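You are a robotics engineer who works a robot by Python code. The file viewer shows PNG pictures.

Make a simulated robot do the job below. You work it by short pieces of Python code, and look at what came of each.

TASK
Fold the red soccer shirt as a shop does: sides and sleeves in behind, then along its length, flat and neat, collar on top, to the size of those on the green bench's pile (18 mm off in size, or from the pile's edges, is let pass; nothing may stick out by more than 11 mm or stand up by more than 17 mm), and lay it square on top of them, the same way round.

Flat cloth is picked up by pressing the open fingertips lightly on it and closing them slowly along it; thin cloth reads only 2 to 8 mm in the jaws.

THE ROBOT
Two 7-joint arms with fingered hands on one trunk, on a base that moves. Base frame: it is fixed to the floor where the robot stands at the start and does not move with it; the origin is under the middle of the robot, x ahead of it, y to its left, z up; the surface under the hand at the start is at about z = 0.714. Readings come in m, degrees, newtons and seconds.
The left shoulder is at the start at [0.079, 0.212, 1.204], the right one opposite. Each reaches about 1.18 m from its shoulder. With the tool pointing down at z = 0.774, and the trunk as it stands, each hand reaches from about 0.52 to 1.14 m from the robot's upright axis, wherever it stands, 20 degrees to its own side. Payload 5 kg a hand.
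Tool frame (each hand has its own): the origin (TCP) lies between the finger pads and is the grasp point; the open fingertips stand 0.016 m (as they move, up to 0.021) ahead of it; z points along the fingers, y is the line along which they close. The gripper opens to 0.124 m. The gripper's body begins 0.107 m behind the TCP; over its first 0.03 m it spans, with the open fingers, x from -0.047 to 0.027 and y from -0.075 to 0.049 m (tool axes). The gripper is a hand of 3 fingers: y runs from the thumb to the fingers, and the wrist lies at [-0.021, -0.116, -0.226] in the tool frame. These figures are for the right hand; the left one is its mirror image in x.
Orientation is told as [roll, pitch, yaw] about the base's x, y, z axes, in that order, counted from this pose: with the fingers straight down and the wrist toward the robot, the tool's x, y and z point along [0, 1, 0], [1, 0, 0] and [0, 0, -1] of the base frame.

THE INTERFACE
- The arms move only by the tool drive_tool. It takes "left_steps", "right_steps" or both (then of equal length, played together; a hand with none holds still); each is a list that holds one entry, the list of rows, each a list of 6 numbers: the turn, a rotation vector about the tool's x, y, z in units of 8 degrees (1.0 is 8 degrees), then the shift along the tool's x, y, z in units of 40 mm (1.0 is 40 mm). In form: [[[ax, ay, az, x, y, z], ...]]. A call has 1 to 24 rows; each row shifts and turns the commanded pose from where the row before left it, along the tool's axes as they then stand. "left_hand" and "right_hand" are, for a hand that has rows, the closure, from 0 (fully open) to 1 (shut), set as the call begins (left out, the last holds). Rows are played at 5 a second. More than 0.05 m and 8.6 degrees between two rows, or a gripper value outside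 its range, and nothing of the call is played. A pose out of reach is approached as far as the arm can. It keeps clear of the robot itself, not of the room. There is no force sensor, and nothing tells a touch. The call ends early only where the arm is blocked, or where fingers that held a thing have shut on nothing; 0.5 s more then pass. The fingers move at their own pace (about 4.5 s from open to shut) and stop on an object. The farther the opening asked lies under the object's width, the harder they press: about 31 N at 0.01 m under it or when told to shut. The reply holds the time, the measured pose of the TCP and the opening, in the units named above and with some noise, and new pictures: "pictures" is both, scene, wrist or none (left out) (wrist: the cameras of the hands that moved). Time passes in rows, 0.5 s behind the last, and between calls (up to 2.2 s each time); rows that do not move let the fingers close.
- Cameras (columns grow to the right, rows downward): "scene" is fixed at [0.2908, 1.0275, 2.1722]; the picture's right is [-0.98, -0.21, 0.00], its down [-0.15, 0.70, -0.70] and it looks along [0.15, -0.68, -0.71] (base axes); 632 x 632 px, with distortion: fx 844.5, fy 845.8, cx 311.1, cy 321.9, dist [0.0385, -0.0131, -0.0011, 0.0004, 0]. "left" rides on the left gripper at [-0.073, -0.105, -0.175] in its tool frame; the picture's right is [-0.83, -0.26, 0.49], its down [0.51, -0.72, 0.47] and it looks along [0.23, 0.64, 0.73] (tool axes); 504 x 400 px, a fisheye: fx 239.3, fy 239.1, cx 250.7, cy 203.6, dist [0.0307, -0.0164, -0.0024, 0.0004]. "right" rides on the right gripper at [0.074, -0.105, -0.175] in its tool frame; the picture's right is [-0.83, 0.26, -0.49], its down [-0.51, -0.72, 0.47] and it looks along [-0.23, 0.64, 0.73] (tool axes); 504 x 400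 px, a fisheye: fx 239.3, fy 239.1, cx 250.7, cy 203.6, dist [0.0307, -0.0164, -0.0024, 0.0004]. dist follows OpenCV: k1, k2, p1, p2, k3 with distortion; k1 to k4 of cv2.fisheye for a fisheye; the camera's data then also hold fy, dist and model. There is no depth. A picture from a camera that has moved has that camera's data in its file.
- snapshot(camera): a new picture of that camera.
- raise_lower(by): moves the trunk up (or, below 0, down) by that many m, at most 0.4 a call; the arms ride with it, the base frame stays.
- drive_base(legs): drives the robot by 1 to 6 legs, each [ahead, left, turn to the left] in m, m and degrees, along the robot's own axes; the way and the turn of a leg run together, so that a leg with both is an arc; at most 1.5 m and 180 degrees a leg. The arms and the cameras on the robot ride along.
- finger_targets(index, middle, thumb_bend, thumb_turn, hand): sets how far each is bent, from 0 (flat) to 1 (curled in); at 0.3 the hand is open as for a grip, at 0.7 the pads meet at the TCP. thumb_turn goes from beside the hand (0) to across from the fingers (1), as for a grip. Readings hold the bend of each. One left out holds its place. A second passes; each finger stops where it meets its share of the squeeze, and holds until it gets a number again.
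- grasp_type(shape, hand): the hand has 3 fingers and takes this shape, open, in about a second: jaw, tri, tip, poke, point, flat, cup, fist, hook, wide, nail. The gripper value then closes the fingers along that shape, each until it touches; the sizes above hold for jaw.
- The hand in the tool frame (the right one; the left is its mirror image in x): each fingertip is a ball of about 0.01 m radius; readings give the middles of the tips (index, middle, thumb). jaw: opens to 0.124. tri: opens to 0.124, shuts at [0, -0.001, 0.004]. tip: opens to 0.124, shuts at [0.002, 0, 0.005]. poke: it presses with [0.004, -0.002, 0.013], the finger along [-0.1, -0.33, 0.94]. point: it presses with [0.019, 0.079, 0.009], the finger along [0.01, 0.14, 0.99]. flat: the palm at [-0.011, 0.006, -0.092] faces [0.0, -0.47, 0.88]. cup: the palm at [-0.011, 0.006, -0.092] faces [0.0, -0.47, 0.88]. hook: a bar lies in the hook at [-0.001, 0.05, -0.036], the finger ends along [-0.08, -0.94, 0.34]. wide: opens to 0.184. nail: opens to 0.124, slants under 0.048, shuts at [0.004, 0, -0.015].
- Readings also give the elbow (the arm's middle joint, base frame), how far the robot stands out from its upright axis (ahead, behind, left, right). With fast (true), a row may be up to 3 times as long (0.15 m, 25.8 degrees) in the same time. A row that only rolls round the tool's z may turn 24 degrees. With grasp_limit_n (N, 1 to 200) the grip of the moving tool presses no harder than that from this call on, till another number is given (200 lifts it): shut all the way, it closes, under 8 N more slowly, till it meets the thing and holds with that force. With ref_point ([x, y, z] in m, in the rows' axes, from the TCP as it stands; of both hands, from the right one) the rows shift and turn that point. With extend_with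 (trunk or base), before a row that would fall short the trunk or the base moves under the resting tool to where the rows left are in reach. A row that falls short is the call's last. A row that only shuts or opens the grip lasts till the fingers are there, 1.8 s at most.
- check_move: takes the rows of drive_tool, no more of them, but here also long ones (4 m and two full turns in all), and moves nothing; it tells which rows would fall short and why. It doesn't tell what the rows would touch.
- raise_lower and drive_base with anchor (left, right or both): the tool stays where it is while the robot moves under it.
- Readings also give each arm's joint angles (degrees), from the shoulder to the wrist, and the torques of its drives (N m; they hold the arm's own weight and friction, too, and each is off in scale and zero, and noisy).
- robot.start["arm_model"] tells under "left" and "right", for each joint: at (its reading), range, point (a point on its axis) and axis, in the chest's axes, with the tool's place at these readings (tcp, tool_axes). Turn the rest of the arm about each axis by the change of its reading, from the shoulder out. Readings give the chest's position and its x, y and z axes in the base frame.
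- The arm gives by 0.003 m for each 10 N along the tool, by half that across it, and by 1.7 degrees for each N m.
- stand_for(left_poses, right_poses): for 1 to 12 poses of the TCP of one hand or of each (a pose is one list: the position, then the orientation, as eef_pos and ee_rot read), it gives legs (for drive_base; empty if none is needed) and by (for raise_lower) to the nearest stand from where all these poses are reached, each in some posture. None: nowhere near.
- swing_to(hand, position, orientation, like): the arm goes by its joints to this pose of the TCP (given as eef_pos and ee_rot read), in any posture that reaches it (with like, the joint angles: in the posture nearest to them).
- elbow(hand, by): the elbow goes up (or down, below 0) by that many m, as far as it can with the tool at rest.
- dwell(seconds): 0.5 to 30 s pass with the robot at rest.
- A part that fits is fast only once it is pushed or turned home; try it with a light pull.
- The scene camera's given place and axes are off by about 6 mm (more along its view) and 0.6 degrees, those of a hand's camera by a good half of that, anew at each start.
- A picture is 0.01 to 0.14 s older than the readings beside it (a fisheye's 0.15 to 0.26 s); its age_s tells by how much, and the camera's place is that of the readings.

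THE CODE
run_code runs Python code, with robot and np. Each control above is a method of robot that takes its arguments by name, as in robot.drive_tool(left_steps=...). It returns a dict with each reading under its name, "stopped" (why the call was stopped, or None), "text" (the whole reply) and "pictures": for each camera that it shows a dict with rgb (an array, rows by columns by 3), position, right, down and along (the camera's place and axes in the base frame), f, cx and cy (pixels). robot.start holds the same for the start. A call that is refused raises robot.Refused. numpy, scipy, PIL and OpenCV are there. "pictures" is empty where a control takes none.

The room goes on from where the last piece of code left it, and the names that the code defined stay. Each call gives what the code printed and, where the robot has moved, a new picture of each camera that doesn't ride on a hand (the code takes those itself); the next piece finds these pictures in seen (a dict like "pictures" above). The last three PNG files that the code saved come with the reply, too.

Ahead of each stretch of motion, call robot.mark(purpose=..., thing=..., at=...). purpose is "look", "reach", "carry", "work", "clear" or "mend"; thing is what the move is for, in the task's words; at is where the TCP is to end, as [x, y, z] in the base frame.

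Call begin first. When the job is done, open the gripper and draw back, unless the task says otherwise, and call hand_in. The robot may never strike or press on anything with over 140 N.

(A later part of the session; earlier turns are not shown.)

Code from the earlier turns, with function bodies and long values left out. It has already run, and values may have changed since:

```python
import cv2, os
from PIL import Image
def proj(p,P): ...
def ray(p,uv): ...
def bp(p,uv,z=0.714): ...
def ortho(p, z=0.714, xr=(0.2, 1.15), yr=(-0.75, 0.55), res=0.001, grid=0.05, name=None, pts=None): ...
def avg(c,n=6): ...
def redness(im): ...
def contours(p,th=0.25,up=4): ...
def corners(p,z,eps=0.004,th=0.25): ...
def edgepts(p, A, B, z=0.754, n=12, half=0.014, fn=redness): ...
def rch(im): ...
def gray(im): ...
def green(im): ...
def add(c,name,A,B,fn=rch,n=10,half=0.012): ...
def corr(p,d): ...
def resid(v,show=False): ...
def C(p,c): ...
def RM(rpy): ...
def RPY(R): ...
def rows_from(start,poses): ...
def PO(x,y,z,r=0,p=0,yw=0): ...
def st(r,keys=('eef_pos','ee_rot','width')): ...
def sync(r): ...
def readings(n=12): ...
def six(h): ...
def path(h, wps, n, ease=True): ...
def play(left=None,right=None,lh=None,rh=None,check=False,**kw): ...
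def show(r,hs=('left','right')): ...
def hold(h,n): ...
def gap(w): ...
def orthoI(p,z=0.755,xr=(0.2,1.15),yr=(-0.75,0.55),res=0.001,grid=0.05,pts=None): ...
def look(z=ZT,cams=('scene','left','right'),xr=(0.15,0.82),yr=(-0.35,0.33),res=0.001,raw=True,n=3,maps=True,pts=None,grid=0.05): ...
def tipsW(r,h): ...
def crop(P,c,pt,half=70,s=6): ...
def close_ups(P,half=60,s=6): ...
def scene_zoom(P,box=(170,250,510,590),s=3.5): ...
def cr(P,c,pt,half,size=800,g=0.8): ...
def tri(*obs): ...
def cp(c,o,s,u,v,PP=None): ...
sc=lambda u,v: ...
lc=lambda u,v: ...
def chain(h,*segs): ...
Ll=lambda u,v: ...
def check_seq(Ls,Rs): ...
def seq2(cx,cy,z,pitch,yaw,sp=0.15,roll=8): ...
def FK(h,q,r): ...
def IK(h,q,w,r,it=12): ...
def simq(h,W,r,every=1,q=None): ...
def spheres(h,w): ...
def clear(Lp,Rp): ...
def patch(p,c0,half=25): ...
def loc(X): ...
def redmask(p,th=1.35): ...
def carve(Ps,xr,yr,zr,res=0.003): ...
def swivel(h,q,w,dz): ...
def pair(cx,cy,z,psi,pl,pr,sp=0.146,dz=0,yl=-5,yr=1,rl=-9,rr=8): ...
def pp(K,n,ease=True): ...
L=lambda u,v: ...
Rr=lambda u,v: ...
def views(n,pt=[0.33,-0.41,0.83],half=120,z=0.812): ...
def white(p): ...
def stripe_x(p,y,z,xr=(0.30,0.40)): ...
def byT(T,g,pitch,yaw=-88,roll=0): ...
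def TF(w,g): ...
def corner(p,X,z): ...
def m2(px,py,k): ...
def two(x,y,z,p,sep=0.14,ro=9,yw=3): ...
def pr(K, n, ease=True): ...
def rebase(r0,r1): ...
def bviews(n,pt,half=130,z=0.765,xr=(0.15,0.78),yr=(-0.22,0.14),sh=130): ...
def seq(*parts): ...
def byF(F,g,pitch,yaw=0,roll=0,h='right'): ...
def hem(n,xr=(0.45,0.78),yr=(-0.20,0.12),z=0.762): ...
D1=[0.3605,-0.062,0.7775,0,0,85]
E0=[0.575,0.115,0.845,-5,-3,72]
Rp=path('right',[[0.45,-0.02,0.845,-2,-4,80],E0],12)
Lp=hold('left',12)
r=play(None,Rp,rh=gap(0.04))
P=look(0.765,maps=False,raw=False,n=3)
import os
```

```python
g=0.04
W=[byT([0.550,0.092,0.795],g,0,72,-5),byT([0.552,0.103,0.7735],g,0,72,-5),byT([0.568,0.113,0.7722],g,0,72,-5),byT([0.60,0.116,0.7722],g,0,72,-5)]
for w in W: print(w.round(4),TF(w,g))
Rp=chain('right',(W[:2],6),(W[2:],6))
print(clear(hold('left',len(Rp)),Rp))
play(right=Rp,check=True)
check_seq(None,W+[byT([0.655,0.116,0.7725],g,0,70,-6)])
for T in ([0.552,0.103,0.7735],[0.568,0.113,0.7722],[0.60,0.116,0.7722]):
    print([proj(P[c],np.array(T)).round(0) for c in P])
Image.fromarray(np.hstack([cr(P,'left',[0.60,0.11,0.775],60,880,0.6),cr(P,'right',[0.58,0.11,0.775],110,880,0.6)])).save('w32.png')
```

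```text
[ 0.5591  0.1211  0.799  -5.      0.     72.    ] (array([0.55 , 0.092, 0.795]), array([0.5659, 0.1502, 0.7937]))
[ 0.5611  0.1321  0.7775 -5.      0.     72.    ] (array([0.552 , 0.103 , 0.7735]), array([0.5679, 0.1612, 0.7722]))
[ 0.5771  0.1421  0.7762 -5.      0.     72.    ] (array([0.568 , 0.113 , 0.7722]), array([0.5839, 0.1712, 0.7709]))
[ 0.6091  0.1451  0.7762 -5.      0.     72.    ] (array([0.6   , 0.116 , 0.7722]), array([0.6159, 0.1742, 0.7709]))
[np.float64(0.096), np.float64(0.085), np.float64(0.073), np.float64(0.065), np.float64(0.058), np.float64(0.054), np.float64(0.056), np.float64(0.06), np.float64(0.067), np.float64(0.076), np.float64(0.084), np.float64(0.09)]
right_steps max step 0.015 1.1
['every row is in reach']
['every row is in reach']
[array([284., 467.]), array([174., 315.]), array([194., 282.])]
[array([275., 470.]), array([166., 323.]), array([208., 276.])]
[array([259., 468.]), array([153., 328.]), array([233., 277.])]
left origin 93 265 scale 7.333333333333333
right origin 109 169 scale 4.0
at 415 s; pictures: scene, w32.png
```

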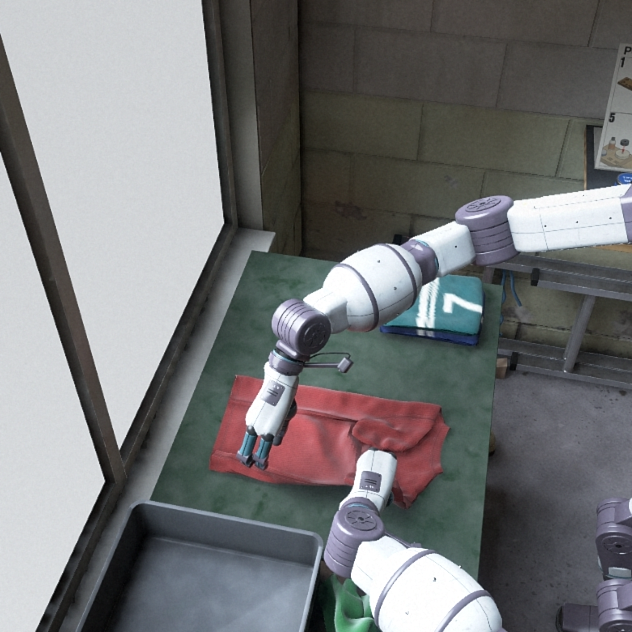

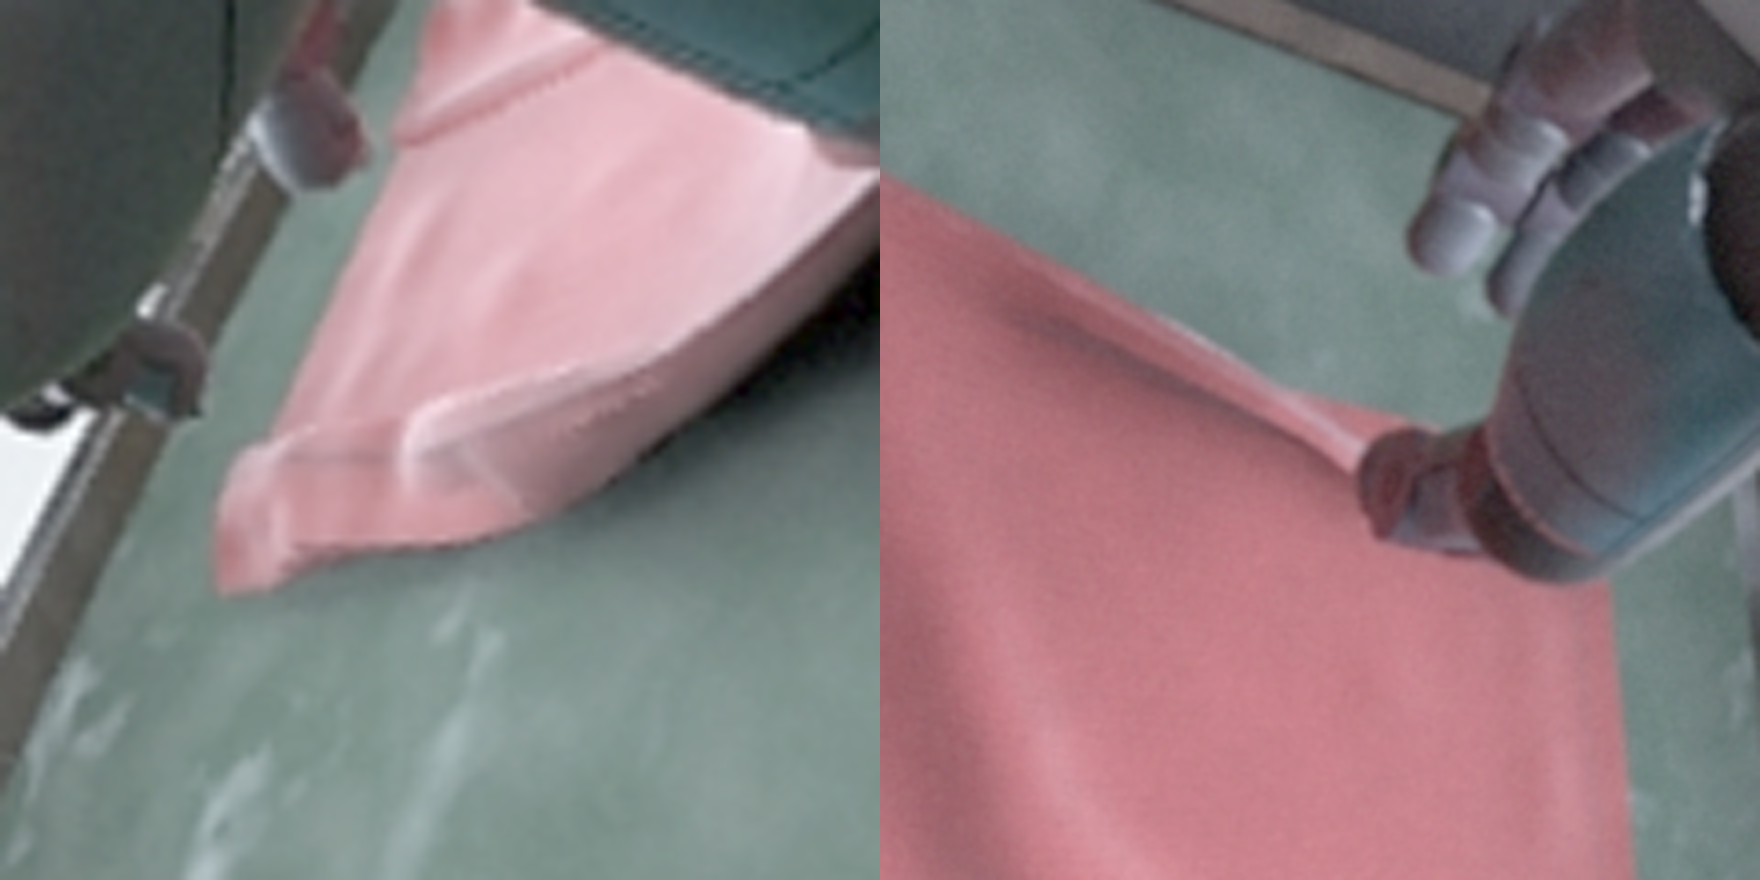

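```python
robot.mark(purpose='mend',thing='left side of the red soccer shirt near the hem',at=[0.609,0.145,0.776])
r=play(right=Rp); show(r,('right',)); print(tipsW(r,'right').round(4))
P=look(0.765,maps=False,raw=False,n=3)
Image.fromarray(np.hstack([cr(P,'left',[0.60,0.11,0.775],60,880,0.6),cr(P,'right',[0.60,0.12,0.775],110,880,0.6)])).save('w33.png')
Image.fromarray(cr(P,'scene',[0.56,0.06,0.78],90,900,0.65)).save('w34.png')
```

```text
t 417.8 None
right cmd [0.6091 0.1451 0.7762] [-5.  0. 72.] | is [0.611, 0.1441, 0.777] [-4.9, -0.1, 72.0] w 0.0384
   tips [[0.0097, 0.0291, 0.0043], [-0.0161, 0.0293, 0.006], [-0.0004, -0.0313, 0.0029]] bend [0.58, 0.57, 0.58, 1.0]
   q [78.8, 7.5, -71.1, 54.1, 75.0, -49.0, -38.1] tau [45.84, -4.02, 13.05, 8.66, 0.59, 1.19, 0.1] elb [0.2379, -0.243, 1.0769]
[[0.6112 0.1747 0.7719]
 [0.6358 0.1669 0.7724]
 [0.6019 0.1141 0.7741]]
left origin 93 264 scale 7.333333333333333
right origin 131 170 scale 4.0
scene origin 195 357 scale 5.0
at 418 s; pictures: scene, w33.png, w34.png
```

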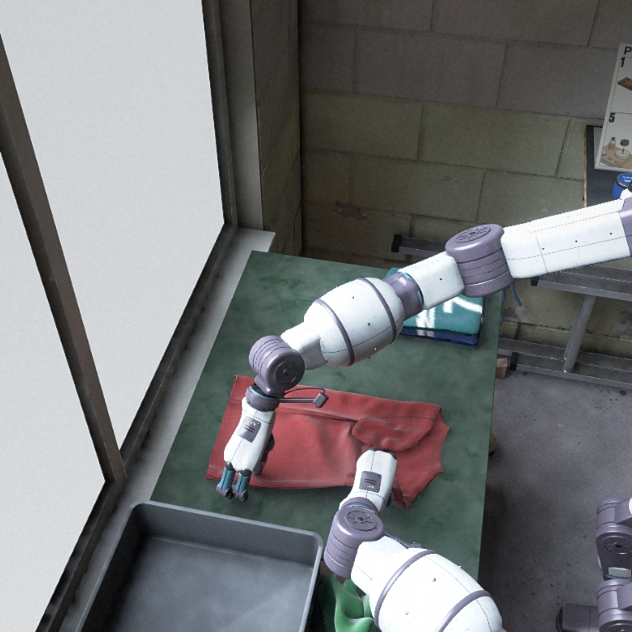

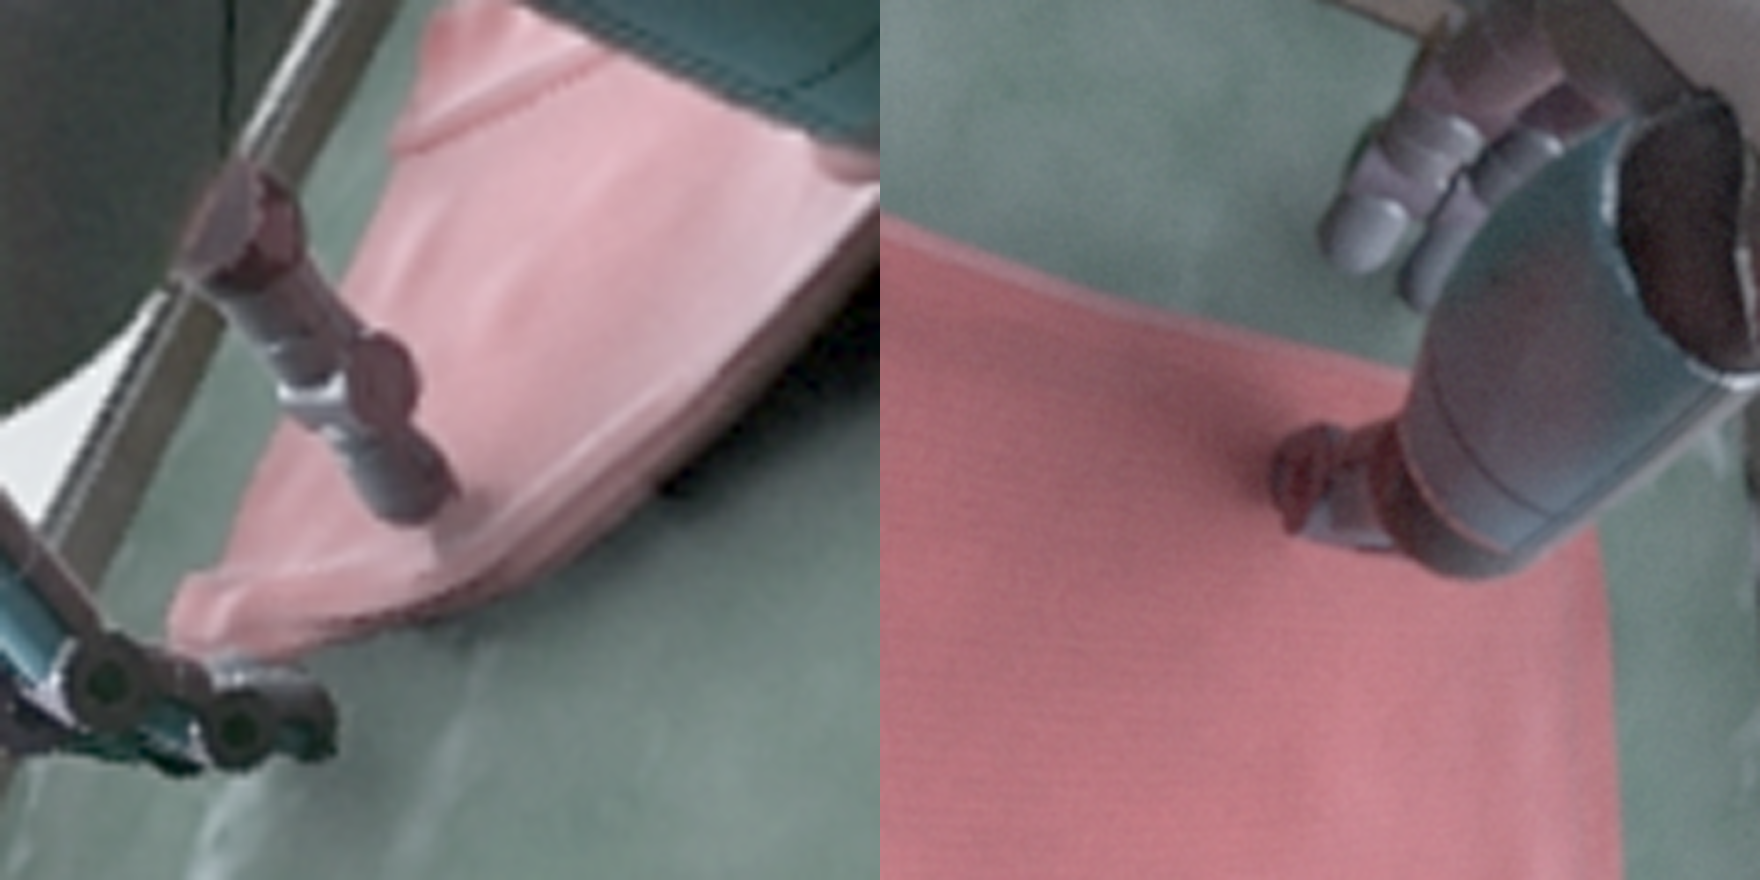

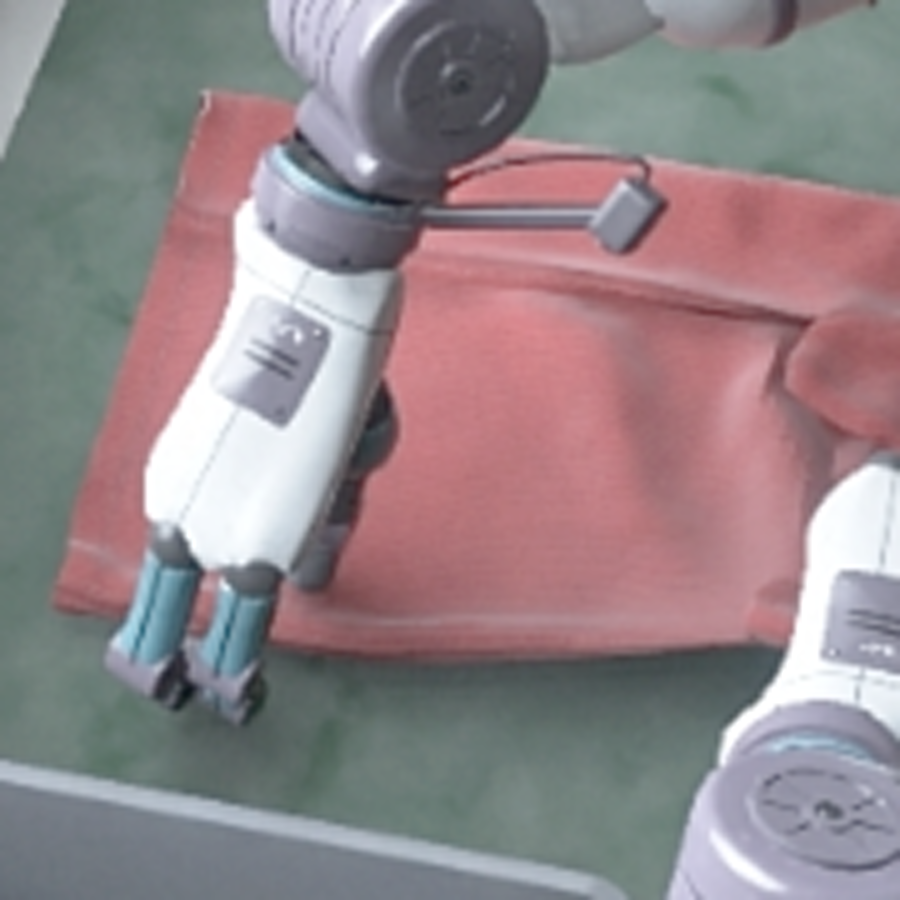

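```python
Image.fromarray((255*(np.hstack([orthoI(P[c],0.765,(0.44,0.76),(0.0,0.22),0.00035,0.02) for c in ('scene','left','right')])/255.)**0.7).astype(np.uint8)).save('w35.png')
Image.fromarray((255*(np.hstack([orthoI(P[c],0.765,(0.18,0.78),(-0.2,0.22),0.0007,0.02) for c in ('scene',)])/255.)**0.7).astype(np.uint8)).save('w36.png')
def L(u,v,o=(93,264),s=880/120): return np.array([o[0]+u/s-0.5,o[1]+v/s-0.5])
def Rr(u,v,o=(131,170),s=4.0): return np.array([o[0]+(u-880)/s-0.5,o[1]+v/s-0.5])
# rim curve in right camera; intersect left rays
rimR=np.array([Rr(880,218),Rr(1000,262),Rr(1150,305),Rr(1280,338),Rr(1400,372)])
from scipy.interpolate import interp1d
tt=np.linspace(0,4,400); rr=interp1d(np.arange(5),rimR,axis=0)(tt)
for uv in [(860,200),(780,295),(700,375),(600,455),(520,520),(450,565),(380,580),(300,580),(230,585),(185,580)]:
    d=ray(P['left'],L(*uv))[0]; best=[]
    for z in np.arange(0.755,0.83,0.0005):
        X=P['left']['position']+d*(z-P['left']['position'][2])/d[2]; best.append((np.linalg.norm(rr-proj(P['right'],X),axis=1).min(),X))
    b=min(best,key=lambda a:a[0]); print(uv,round(b[0],1),b[1].round(3))
print('hem corner rim',tri((P['left'],L(185,578)),(P['scene'],np.array([195+70/5-.5,357+540/5-.5]))))
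print('hem corner fold',tri((P['left'],L(170,640)),(P['scene'],np.array([195+55/5-.5,357+605/5-.5]))))
print('thumb',bp(P['left'],L(412,485),0.772))
```

```text
(860, 200) 76.2 [0.464 0.106 0.791]
(780, 295) 42.2 [0.482 0.12  0.789]
(700, 375) 11.9 [0.497 0.133 0.79 ]
(600, 455) 0.4 [0.526 0.139 0.785]
(520, 520) 0.2 [0.558 0.141 0.777]
(450, 565) 0.1 [0.586 0.143 0.771]
(380, 580) 0.3 [0.613 0.142 0.771]
(300, 580) 12.4 [0.628 0.145 0.781]
(230, 585) 29.6 [0.638 0.153 0.791]
(185, 580) 40.4 [0.642 0.157 0.8  ]
hem corner rim (array([0.698 , 0.1306, 0.7762]), [0.2, 0.2])
hem corner fold (array([0.6959, 0.153 , 0.7721]), [2.6, 2.6])
thumb [[0.6128 0.1158 0.772 ]]
at 418 s; pictures: w35.png, w36.png
```

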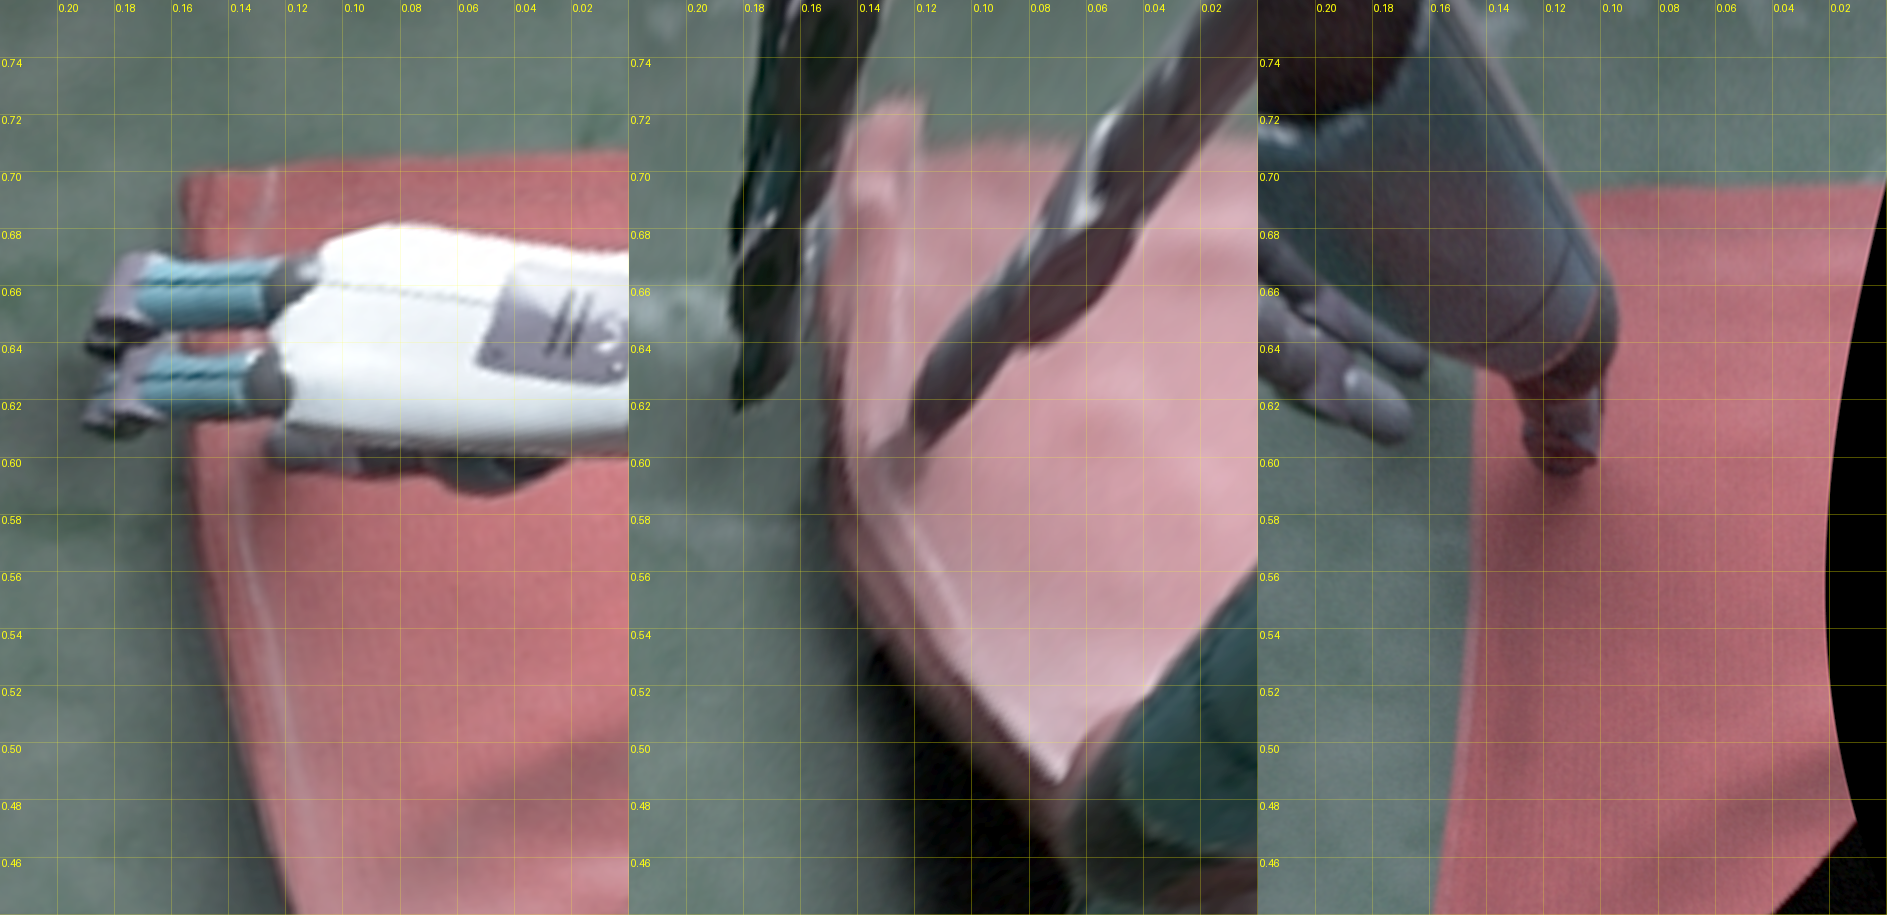

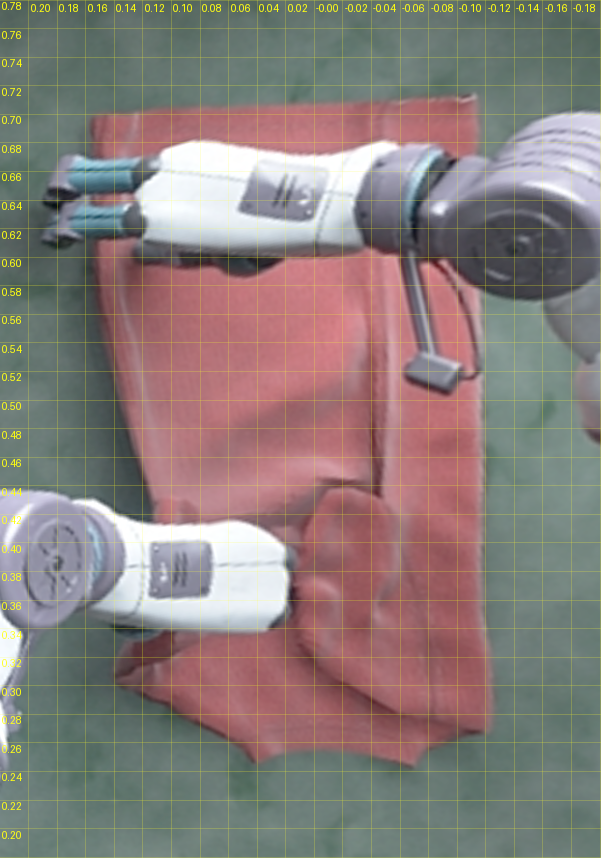

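```python
W=[byT([0.625,0.114,0.780],g,0,72,-5),byT([0.652,0.114,0.777],g,0,72,-5),byT([0.658,0.116,0.7690],g,0,72,-5)]
for w in W: print(w.round(4),TF(w,g))
robot.mark(purpose='reach',thing='left hem corner of the red soccer shirt',at=list(W[-1][:3].round(3)))
r=play(right=chain('right',(W,6))); show(r,('right',)); print(tipsW(r,'right').round(4))
P=look(0.765,maps=False,raw=False,n=2)
Image.fromarray(np.hstack([cr(P,'left',[0.64,0.13,0.775],50,880,0.6),cr(P,'right',[0.66,0.13,0.775],80,880,0.6)])).save('w37.png')
Image.fromarray(cr(P,'scene',[0.64,0.10,0.78],50,800,0.65)).save('w38.png')
```

```text
[ 0.6341  0.1431  0.784  -5.      0.     72.    ] (array([0.625, 0.114, 0.78 ]), array([0.6409, 0.1722, 0.7787]))
[ 0.6611  0.1431  0.781  -5.      0.     72.    ] (array([0.652, 0.114, 0.777]), array([0.6679, 0.1722, 0.7757]))
[ 0.6671  0.1451  0.773  -5.      0.     72.    ] (array([0.658, 0.116, 0.769]), array([0.6739, 0.1742, 0.7677]))
t 419.5 None
right cmd [0.6671 0.1451 0.773 ] [-5.  0. 72.] | is [0.6699, 0.1447, 0.7739] [-4.9, -0.2, 72.0] w 0.0384
   tips [[0.0097, 0.0291, 0.0043], [-0.0161, 0.0293, 0.006], [-0.0004, -0.0313, 0.0029]] bend [0.58, 0.57, 0.58, 1.0]
   q [83.2, -2.1, -69.1, 31.2, 85.1, -48.9, -54.9] tau [48.2, -3.89, 9.39, 8.0, 0.65, 0.87, 0.18] elb [0.2541, -0.164, 1.1112]
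[[0.6701 0.1753 0.7689]
 [0.6947 0.1675 0.7694]
 [0.6608 0.1147 0.7709]]
left origin 85 288 scale 8.8
right origin 164 189 scale 5.5
scene origin 191 406 scale 8.0
at 420 s; pictures: scene, w37.png, w38.png
```

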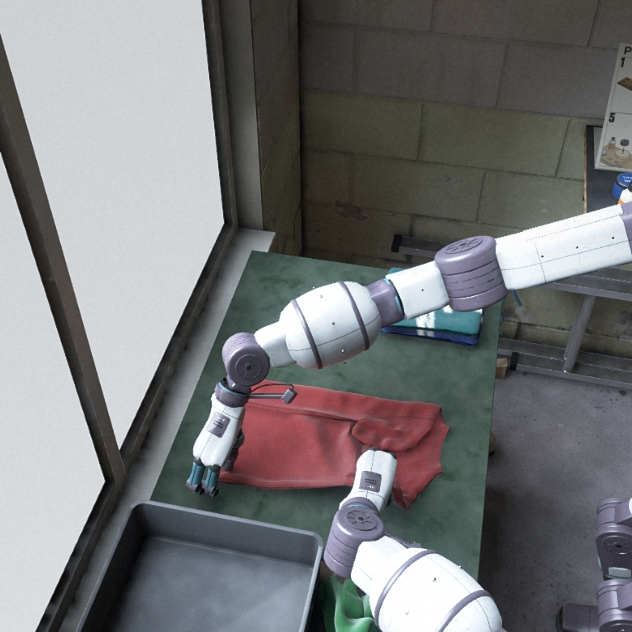

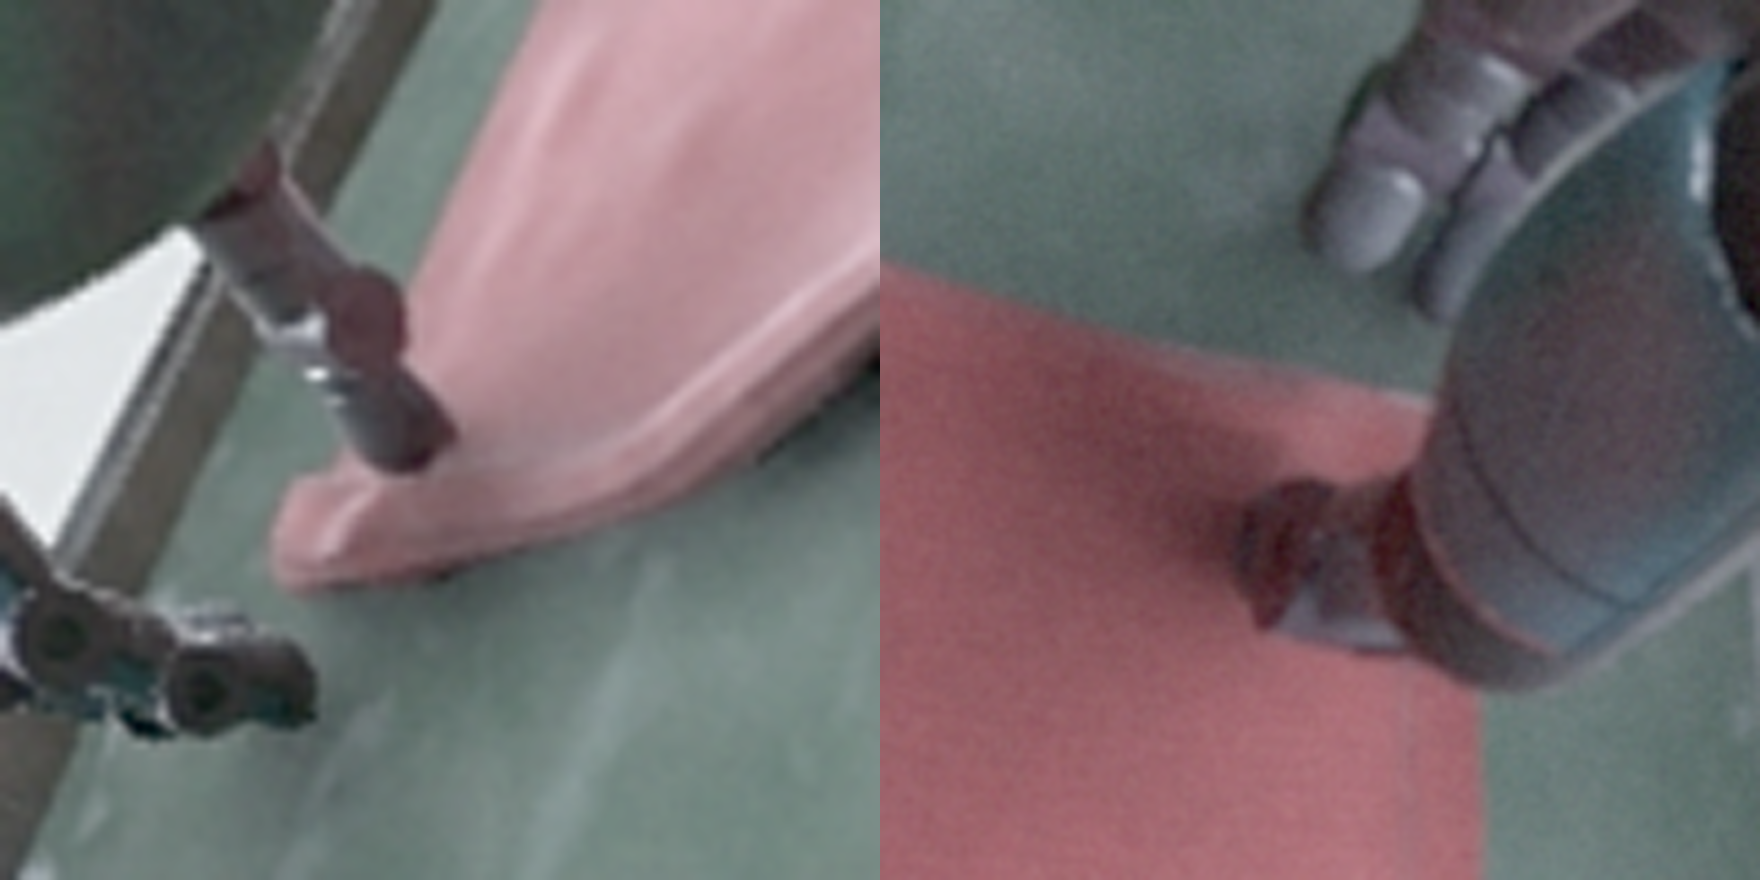

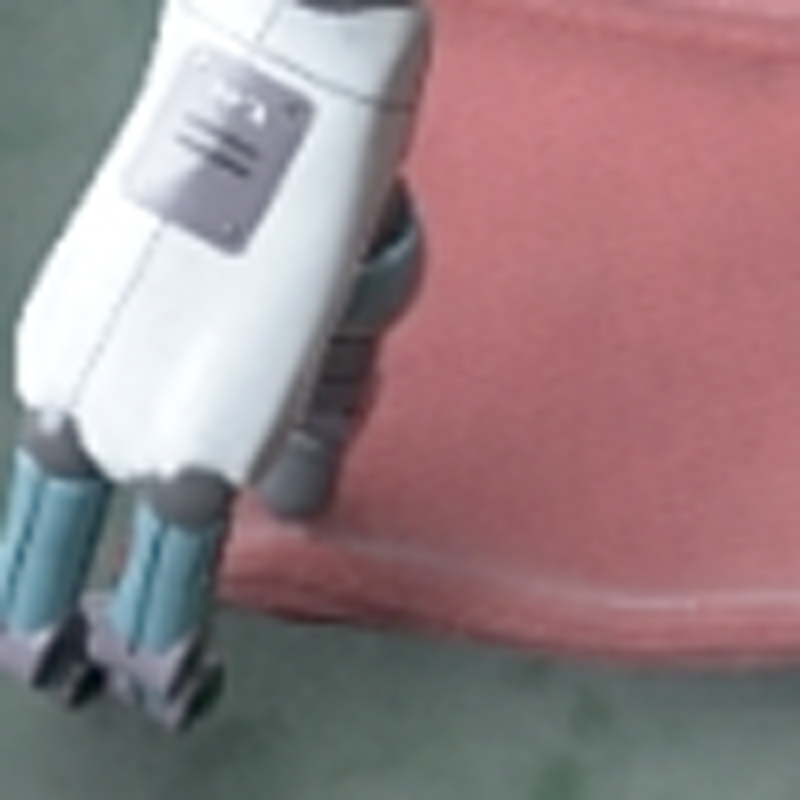

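```python
w=six('right'); w2=w.copy(); w2[1]-=0.004
r=play(right=np.vstack([hold('right',3),path('right',[w2],8)]),rh=1.0); show(r,('right',)); print(tipsW(r,'right').round(4))
P=look(0.765,maps=False,raw=False,n=2)
Image.fromarray(np.hstack([cr(P,'left',[0.64,0.13,0.775],50,880,0.6),cr(P,'right',[0.66,0.13,0.775],80,880,0.6)])).save('w39.png')
Image.fromarray(cr(P,'scene',[0.64,0.10,0.78],50,800,0.65)).save('w40.png')
```

```text
t 426.2 None
right cmd [0.6671 0.1411 0.773 ] [-5.  0. 72.] | is [0.6694, 0.1408, 0.7742] [-5.0, -0.2, 72.0] w 0.0
   tips [[0.0084, 0.003, 0.0048], [-0.0166, 0.0005, 0.0043], [-0.0037, -0.0042, 0.0034]] bend [0.7, 0.72, 0.7, 1.0]
   q [83.1, -1.4, -69.2, 32.2, 84.9, -48.9, -54.5] tau [47.52, -4.65, 9.59, 8.38, 0.62, 0.86, 0.15] elb [0.2542, -0.1691, 1.1089]
[[0.6628 0.1461 0.7687]
 [0.6856 0.1361 0.7714]
 [0.6719 0.1356 0.7711]]
left origin 85 288 scale 8.8
right origin 164 185 scale 5.5
scene origin 191 406 scale 8.0
at 427 s; pictures: scene, w39.png, w40.png
```

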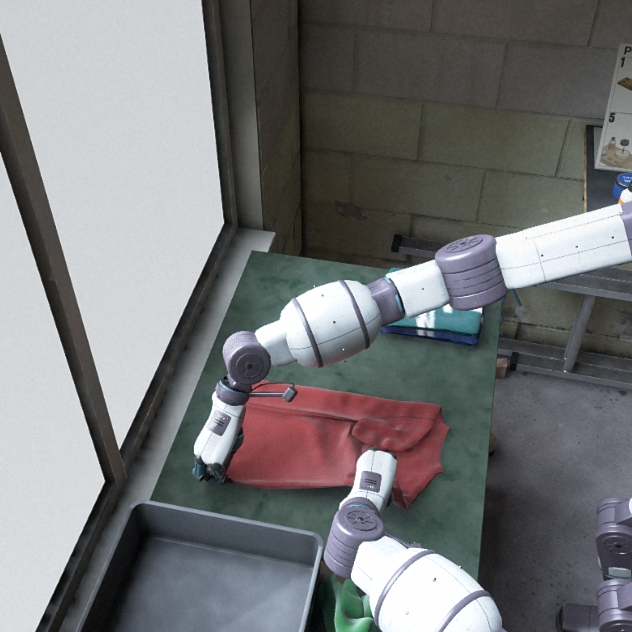

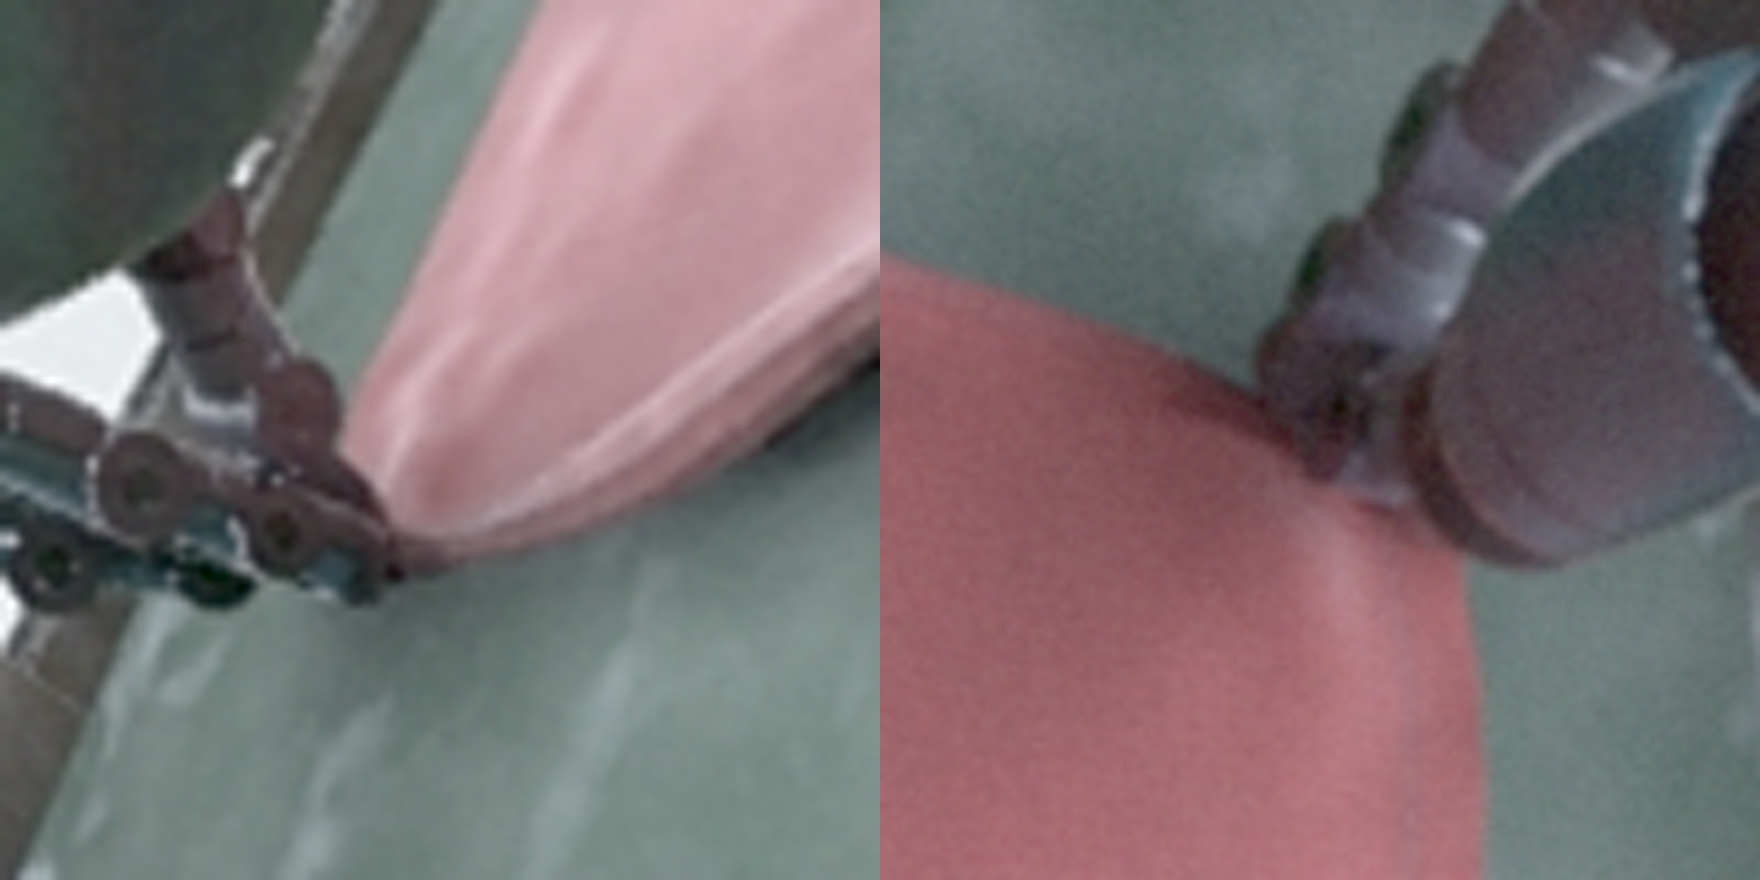

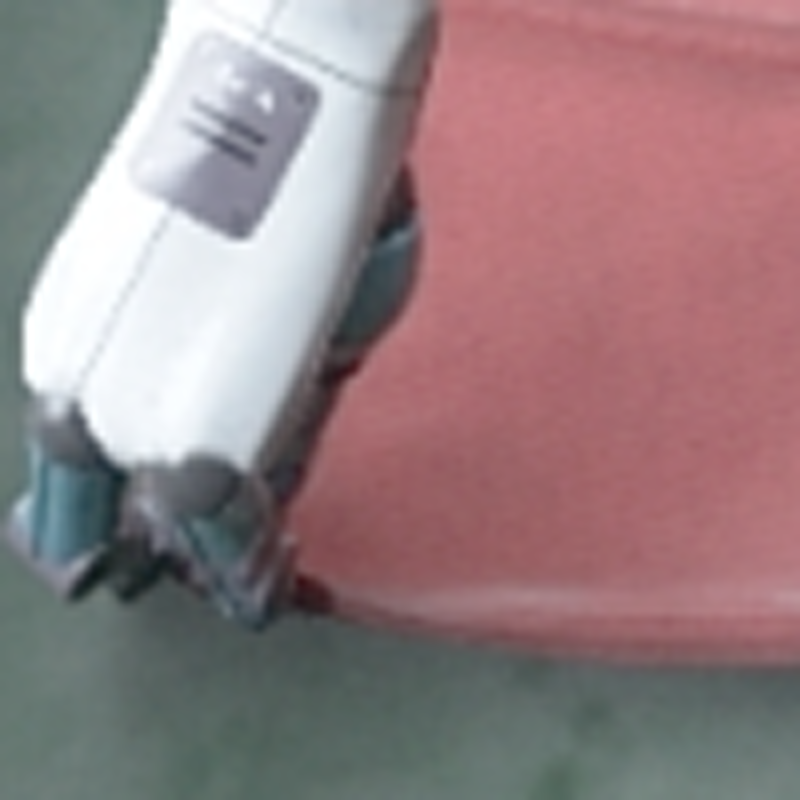

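```python
robot.mark(purpose='work',thing='left side and sleeve of the red soccer shirt',at=[0.667,0.0,0.785])
r=play(right=path('right',[[0.667,0.137,0.787,-5,-1,72],[0.667,0.125,0.805,-5,-3,72]],5)); show(r,('right',)); print(tipsW(r,'right').round(4))
P=look(0.765,maps=False,raw=False,n=2)
Image.fromarray(np.hstack([cr(P,'left',[0.64,0.13,0.785],50,880,0.6),cr(P,'right',[0.66,0.12,0.785],80,880,0.6)])).save('w41.png')
Image.fromarray(cr(P,'scene',[0.64,0.10,0.78],50,800,0.65)).save('w42.png')
```

```text
t 428.0 None
right cmd [0.667 0.125 0.805] [-5. -3. 72.] | is [0.6685, 0.1247, 0.8066] [-4.9, -3.0, 71.7] w 0.0
   tips [[0.0084, 0.003, 0.0048], [-0.0166, 0.0005, 0.0043], [-0.0037, -0.0042, 0.0034]] bend [0.7, 0.72, 0.7, 1.0]
   q [83.5, 4.7, -70.7, 42.2, 86.4, -48.4, -50.0] tau [48.63, -3.71, 11.76, 7.81, 0.72, 1.04, 0.1] elb [0.257, -0.2199, 1.1098]
[[0.662  0.1303 0.8013]
 [0.6848 0.12   0.8038]
 [0.671  0.1196 0.8033]]
left origin 81 285 scale 8.8
right origin 152 185 scale 5.5
scene origin 191 406 scale 8.0
at 428 s; pictures: scene, w41.png, w42.png
```

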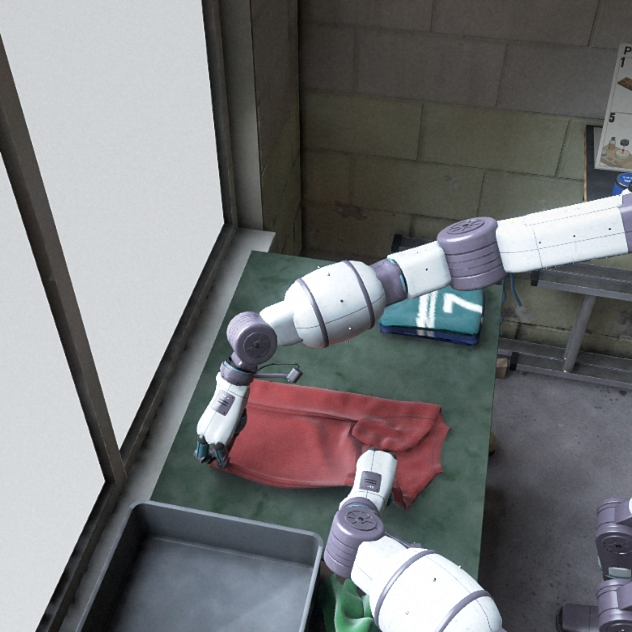

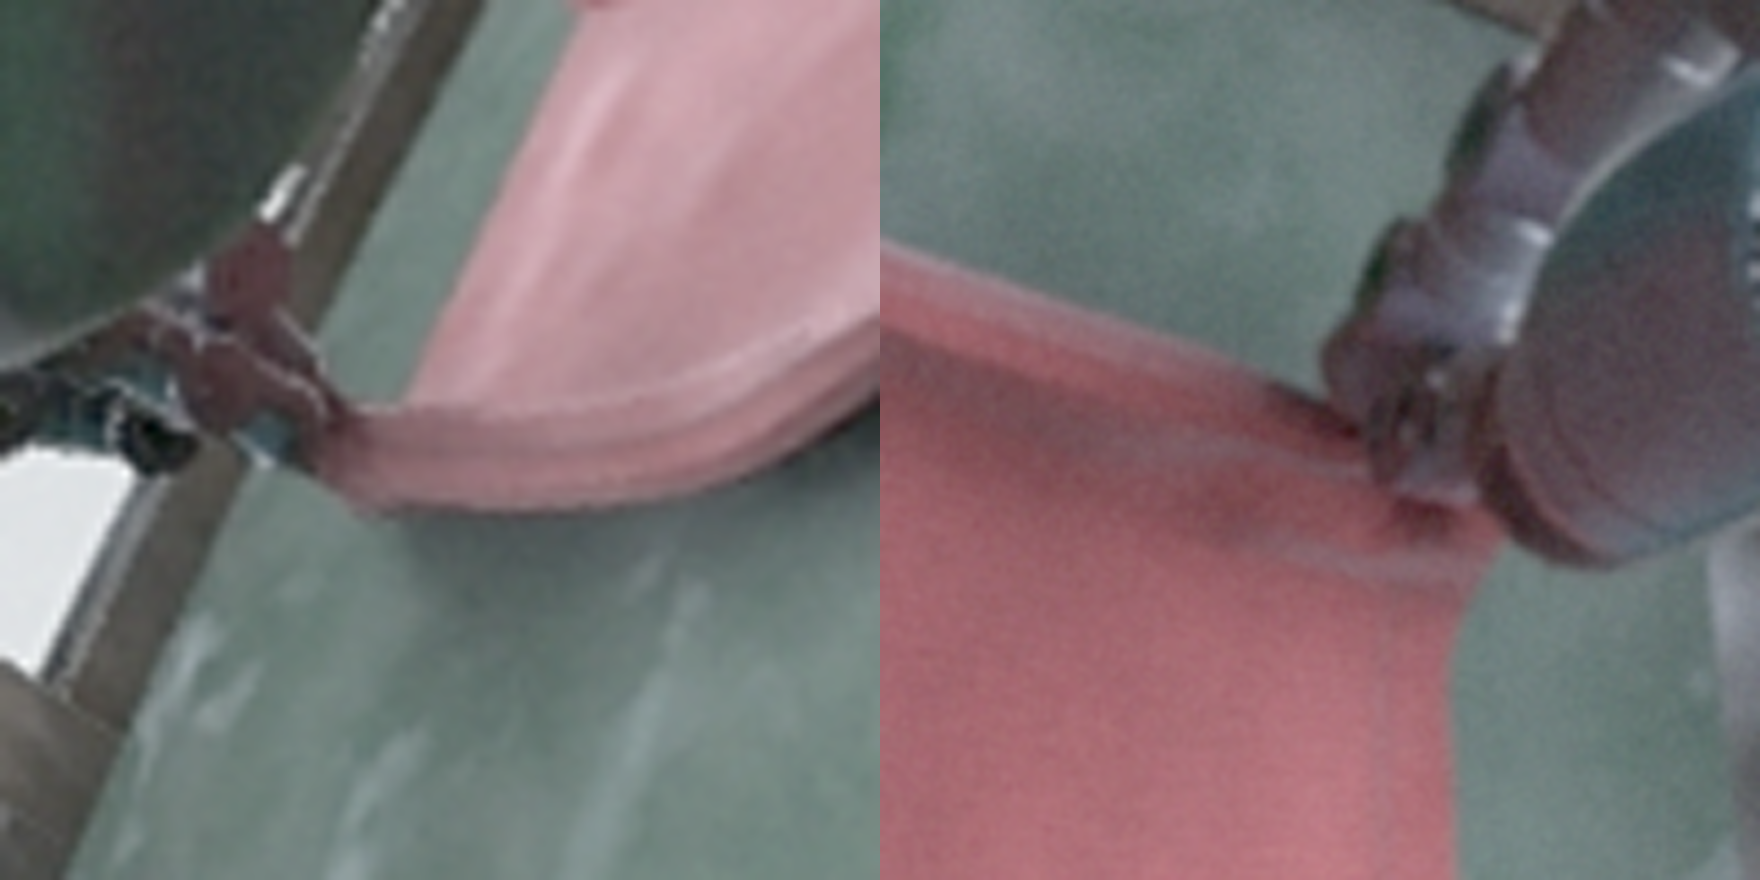

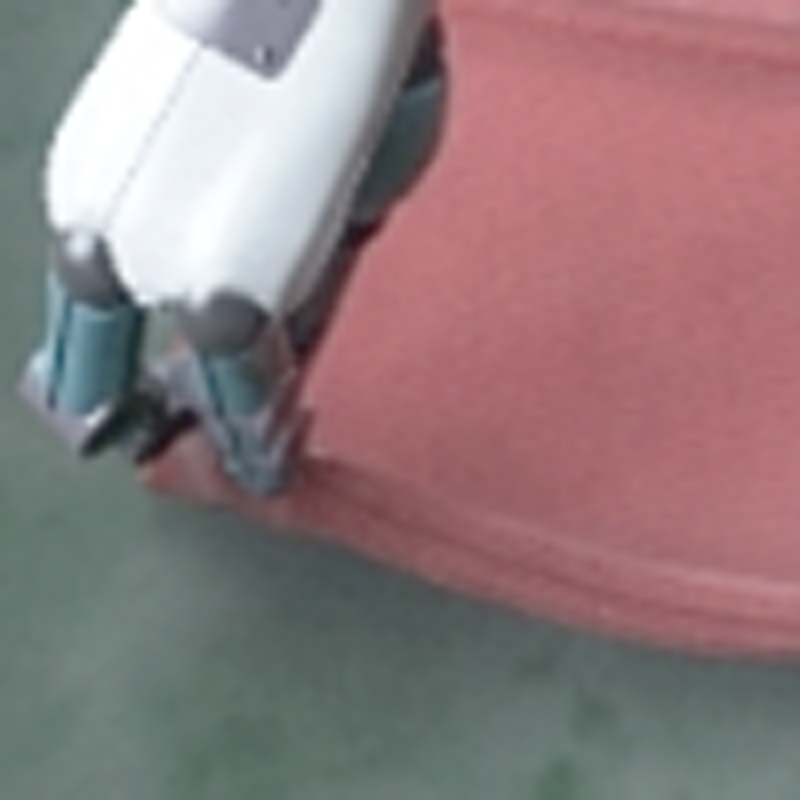

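```python
WL=[[0.360,0.115,0.866,0,-20,-88],[0.360,0.065,0.868,0,-8,-88],[0.362,0.020,0.845,0,4,-88],[0.363,-0.005,0.815,0,12,-88]]
WR=[[0.670,0.105,0.822,-5,-6,72],[0.674,0.070,0.828,-5,-12,73],[0.676,0.035,0.815,-4,-17,74],[0.676,0.015,0.797,-4,-20,75]]
Lp=path('left',WL,14); Rp=path('right',WR,14)
print(clear(Lp,Rp)); play(Lp,Rp,check=True)
check_seq(WL+[[0.365,-0.04,0.785,0,20,-88]],WR+[[0.676,-0.01,0.78,-4,-22,75]])
simq('left',Lp,r,4); simq('right',Rp,r,4)
```

```text
[np.float64(0.154), np.float64(0.152), np.float64(0.151), np.float64(0.15), np.float64(0.149), np.float64(0.149), np.float64(0.147), np.float64(0.145), np.float64(0.144), np.float64(0.143), np.float64(0.141), np.float64(0.14), np.float64(0.139), np.float64(0.139)]
left_steps max step 0.015 3.7
right_steps max step 0.012 2.1
['every row is in reach']
['every row is in reach']
left [  0.36    0.139   0.851   0.    -26.321 -88.   ] q [ 56.  56. -57. 100. 123. -50. -79.] e 0.0 elb [0.02 0.59 1.09] wr [0.37 0.34 1.  ]
left [  0.36    0.095   0.867   0.    -15.196 -88.   ] q [ 66.  54. -66. 106. 105. -49. -57.] e 0.0 elb [0.06 0.58 1.11] wr [0.38 0.27 1.05]
left [  0.361   0.037   0.858   0.     -0.804 -88.   ] q [ 75.  45. -74. 108.  85. -55. -35.] e 0.0 elb [0.13 0.52 1.11] wr [0.38 0.16 1.08]
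left [  0.363  -0.      0.822   0.     10.321 -88.   ] q [ 78.  36. -80. 104.  74. -62. -25.] e 0.0 elb [0.18 0.46 1.1 ] wr [0.38 0.07 1.06]
left [  0.363  -0.005   0.815   0.     12.    -88.   ] q [ 78.  35. -81. 103.  73. -63. -24.] e 0.0 elb [0.18 0.45 1.1 ] wr [0.38 0.06 1.06]
right [ 0.668  0.121  0.809 -5.    -3.507 72.   ] q [ 83.   6. -70.  44.  87. -48. -50.] e 0.0 elb [ 0.26 -0.23  1.11] wr [ 0.63 -0.    1.03]
right [ 0.672  0.092  0.825 -5.    -8.249 72.251] q [ 82.  10. -67.  48.  90. -48. -54.] e 0.0 elb [ 0.25 -0.27  1.1 ] wr [ 0.63 -0.05  1.03]
right [  0.676   0.047   0.821  -4.3   -15.303  73.613] q [ 78.  14. -60.  48.  98. -49. -66.] e 0.0 elb [ 0.23 -0.3   1.08] wr [ 0.63 -0.12  1.01]
right [  0.676   0.019   0.801  -4.    -19.448  74.783] q [ 75.  14. -56.  44. 103. -51. -76.] e 0.0 elb [ 0.22 -0.3   1.06] wr [ 0.63 -0.16  0.98]
right [  0.676   0.015   0.797  -4.    -20.     75.   ] q [ 75.  14. -55.  43. 104. -52. -78.] e 0.0 elb [ 0.22 -0.3   1.06] wr [ 0.63 -0.17  0.97]
at 431 s; pictures: scene
```

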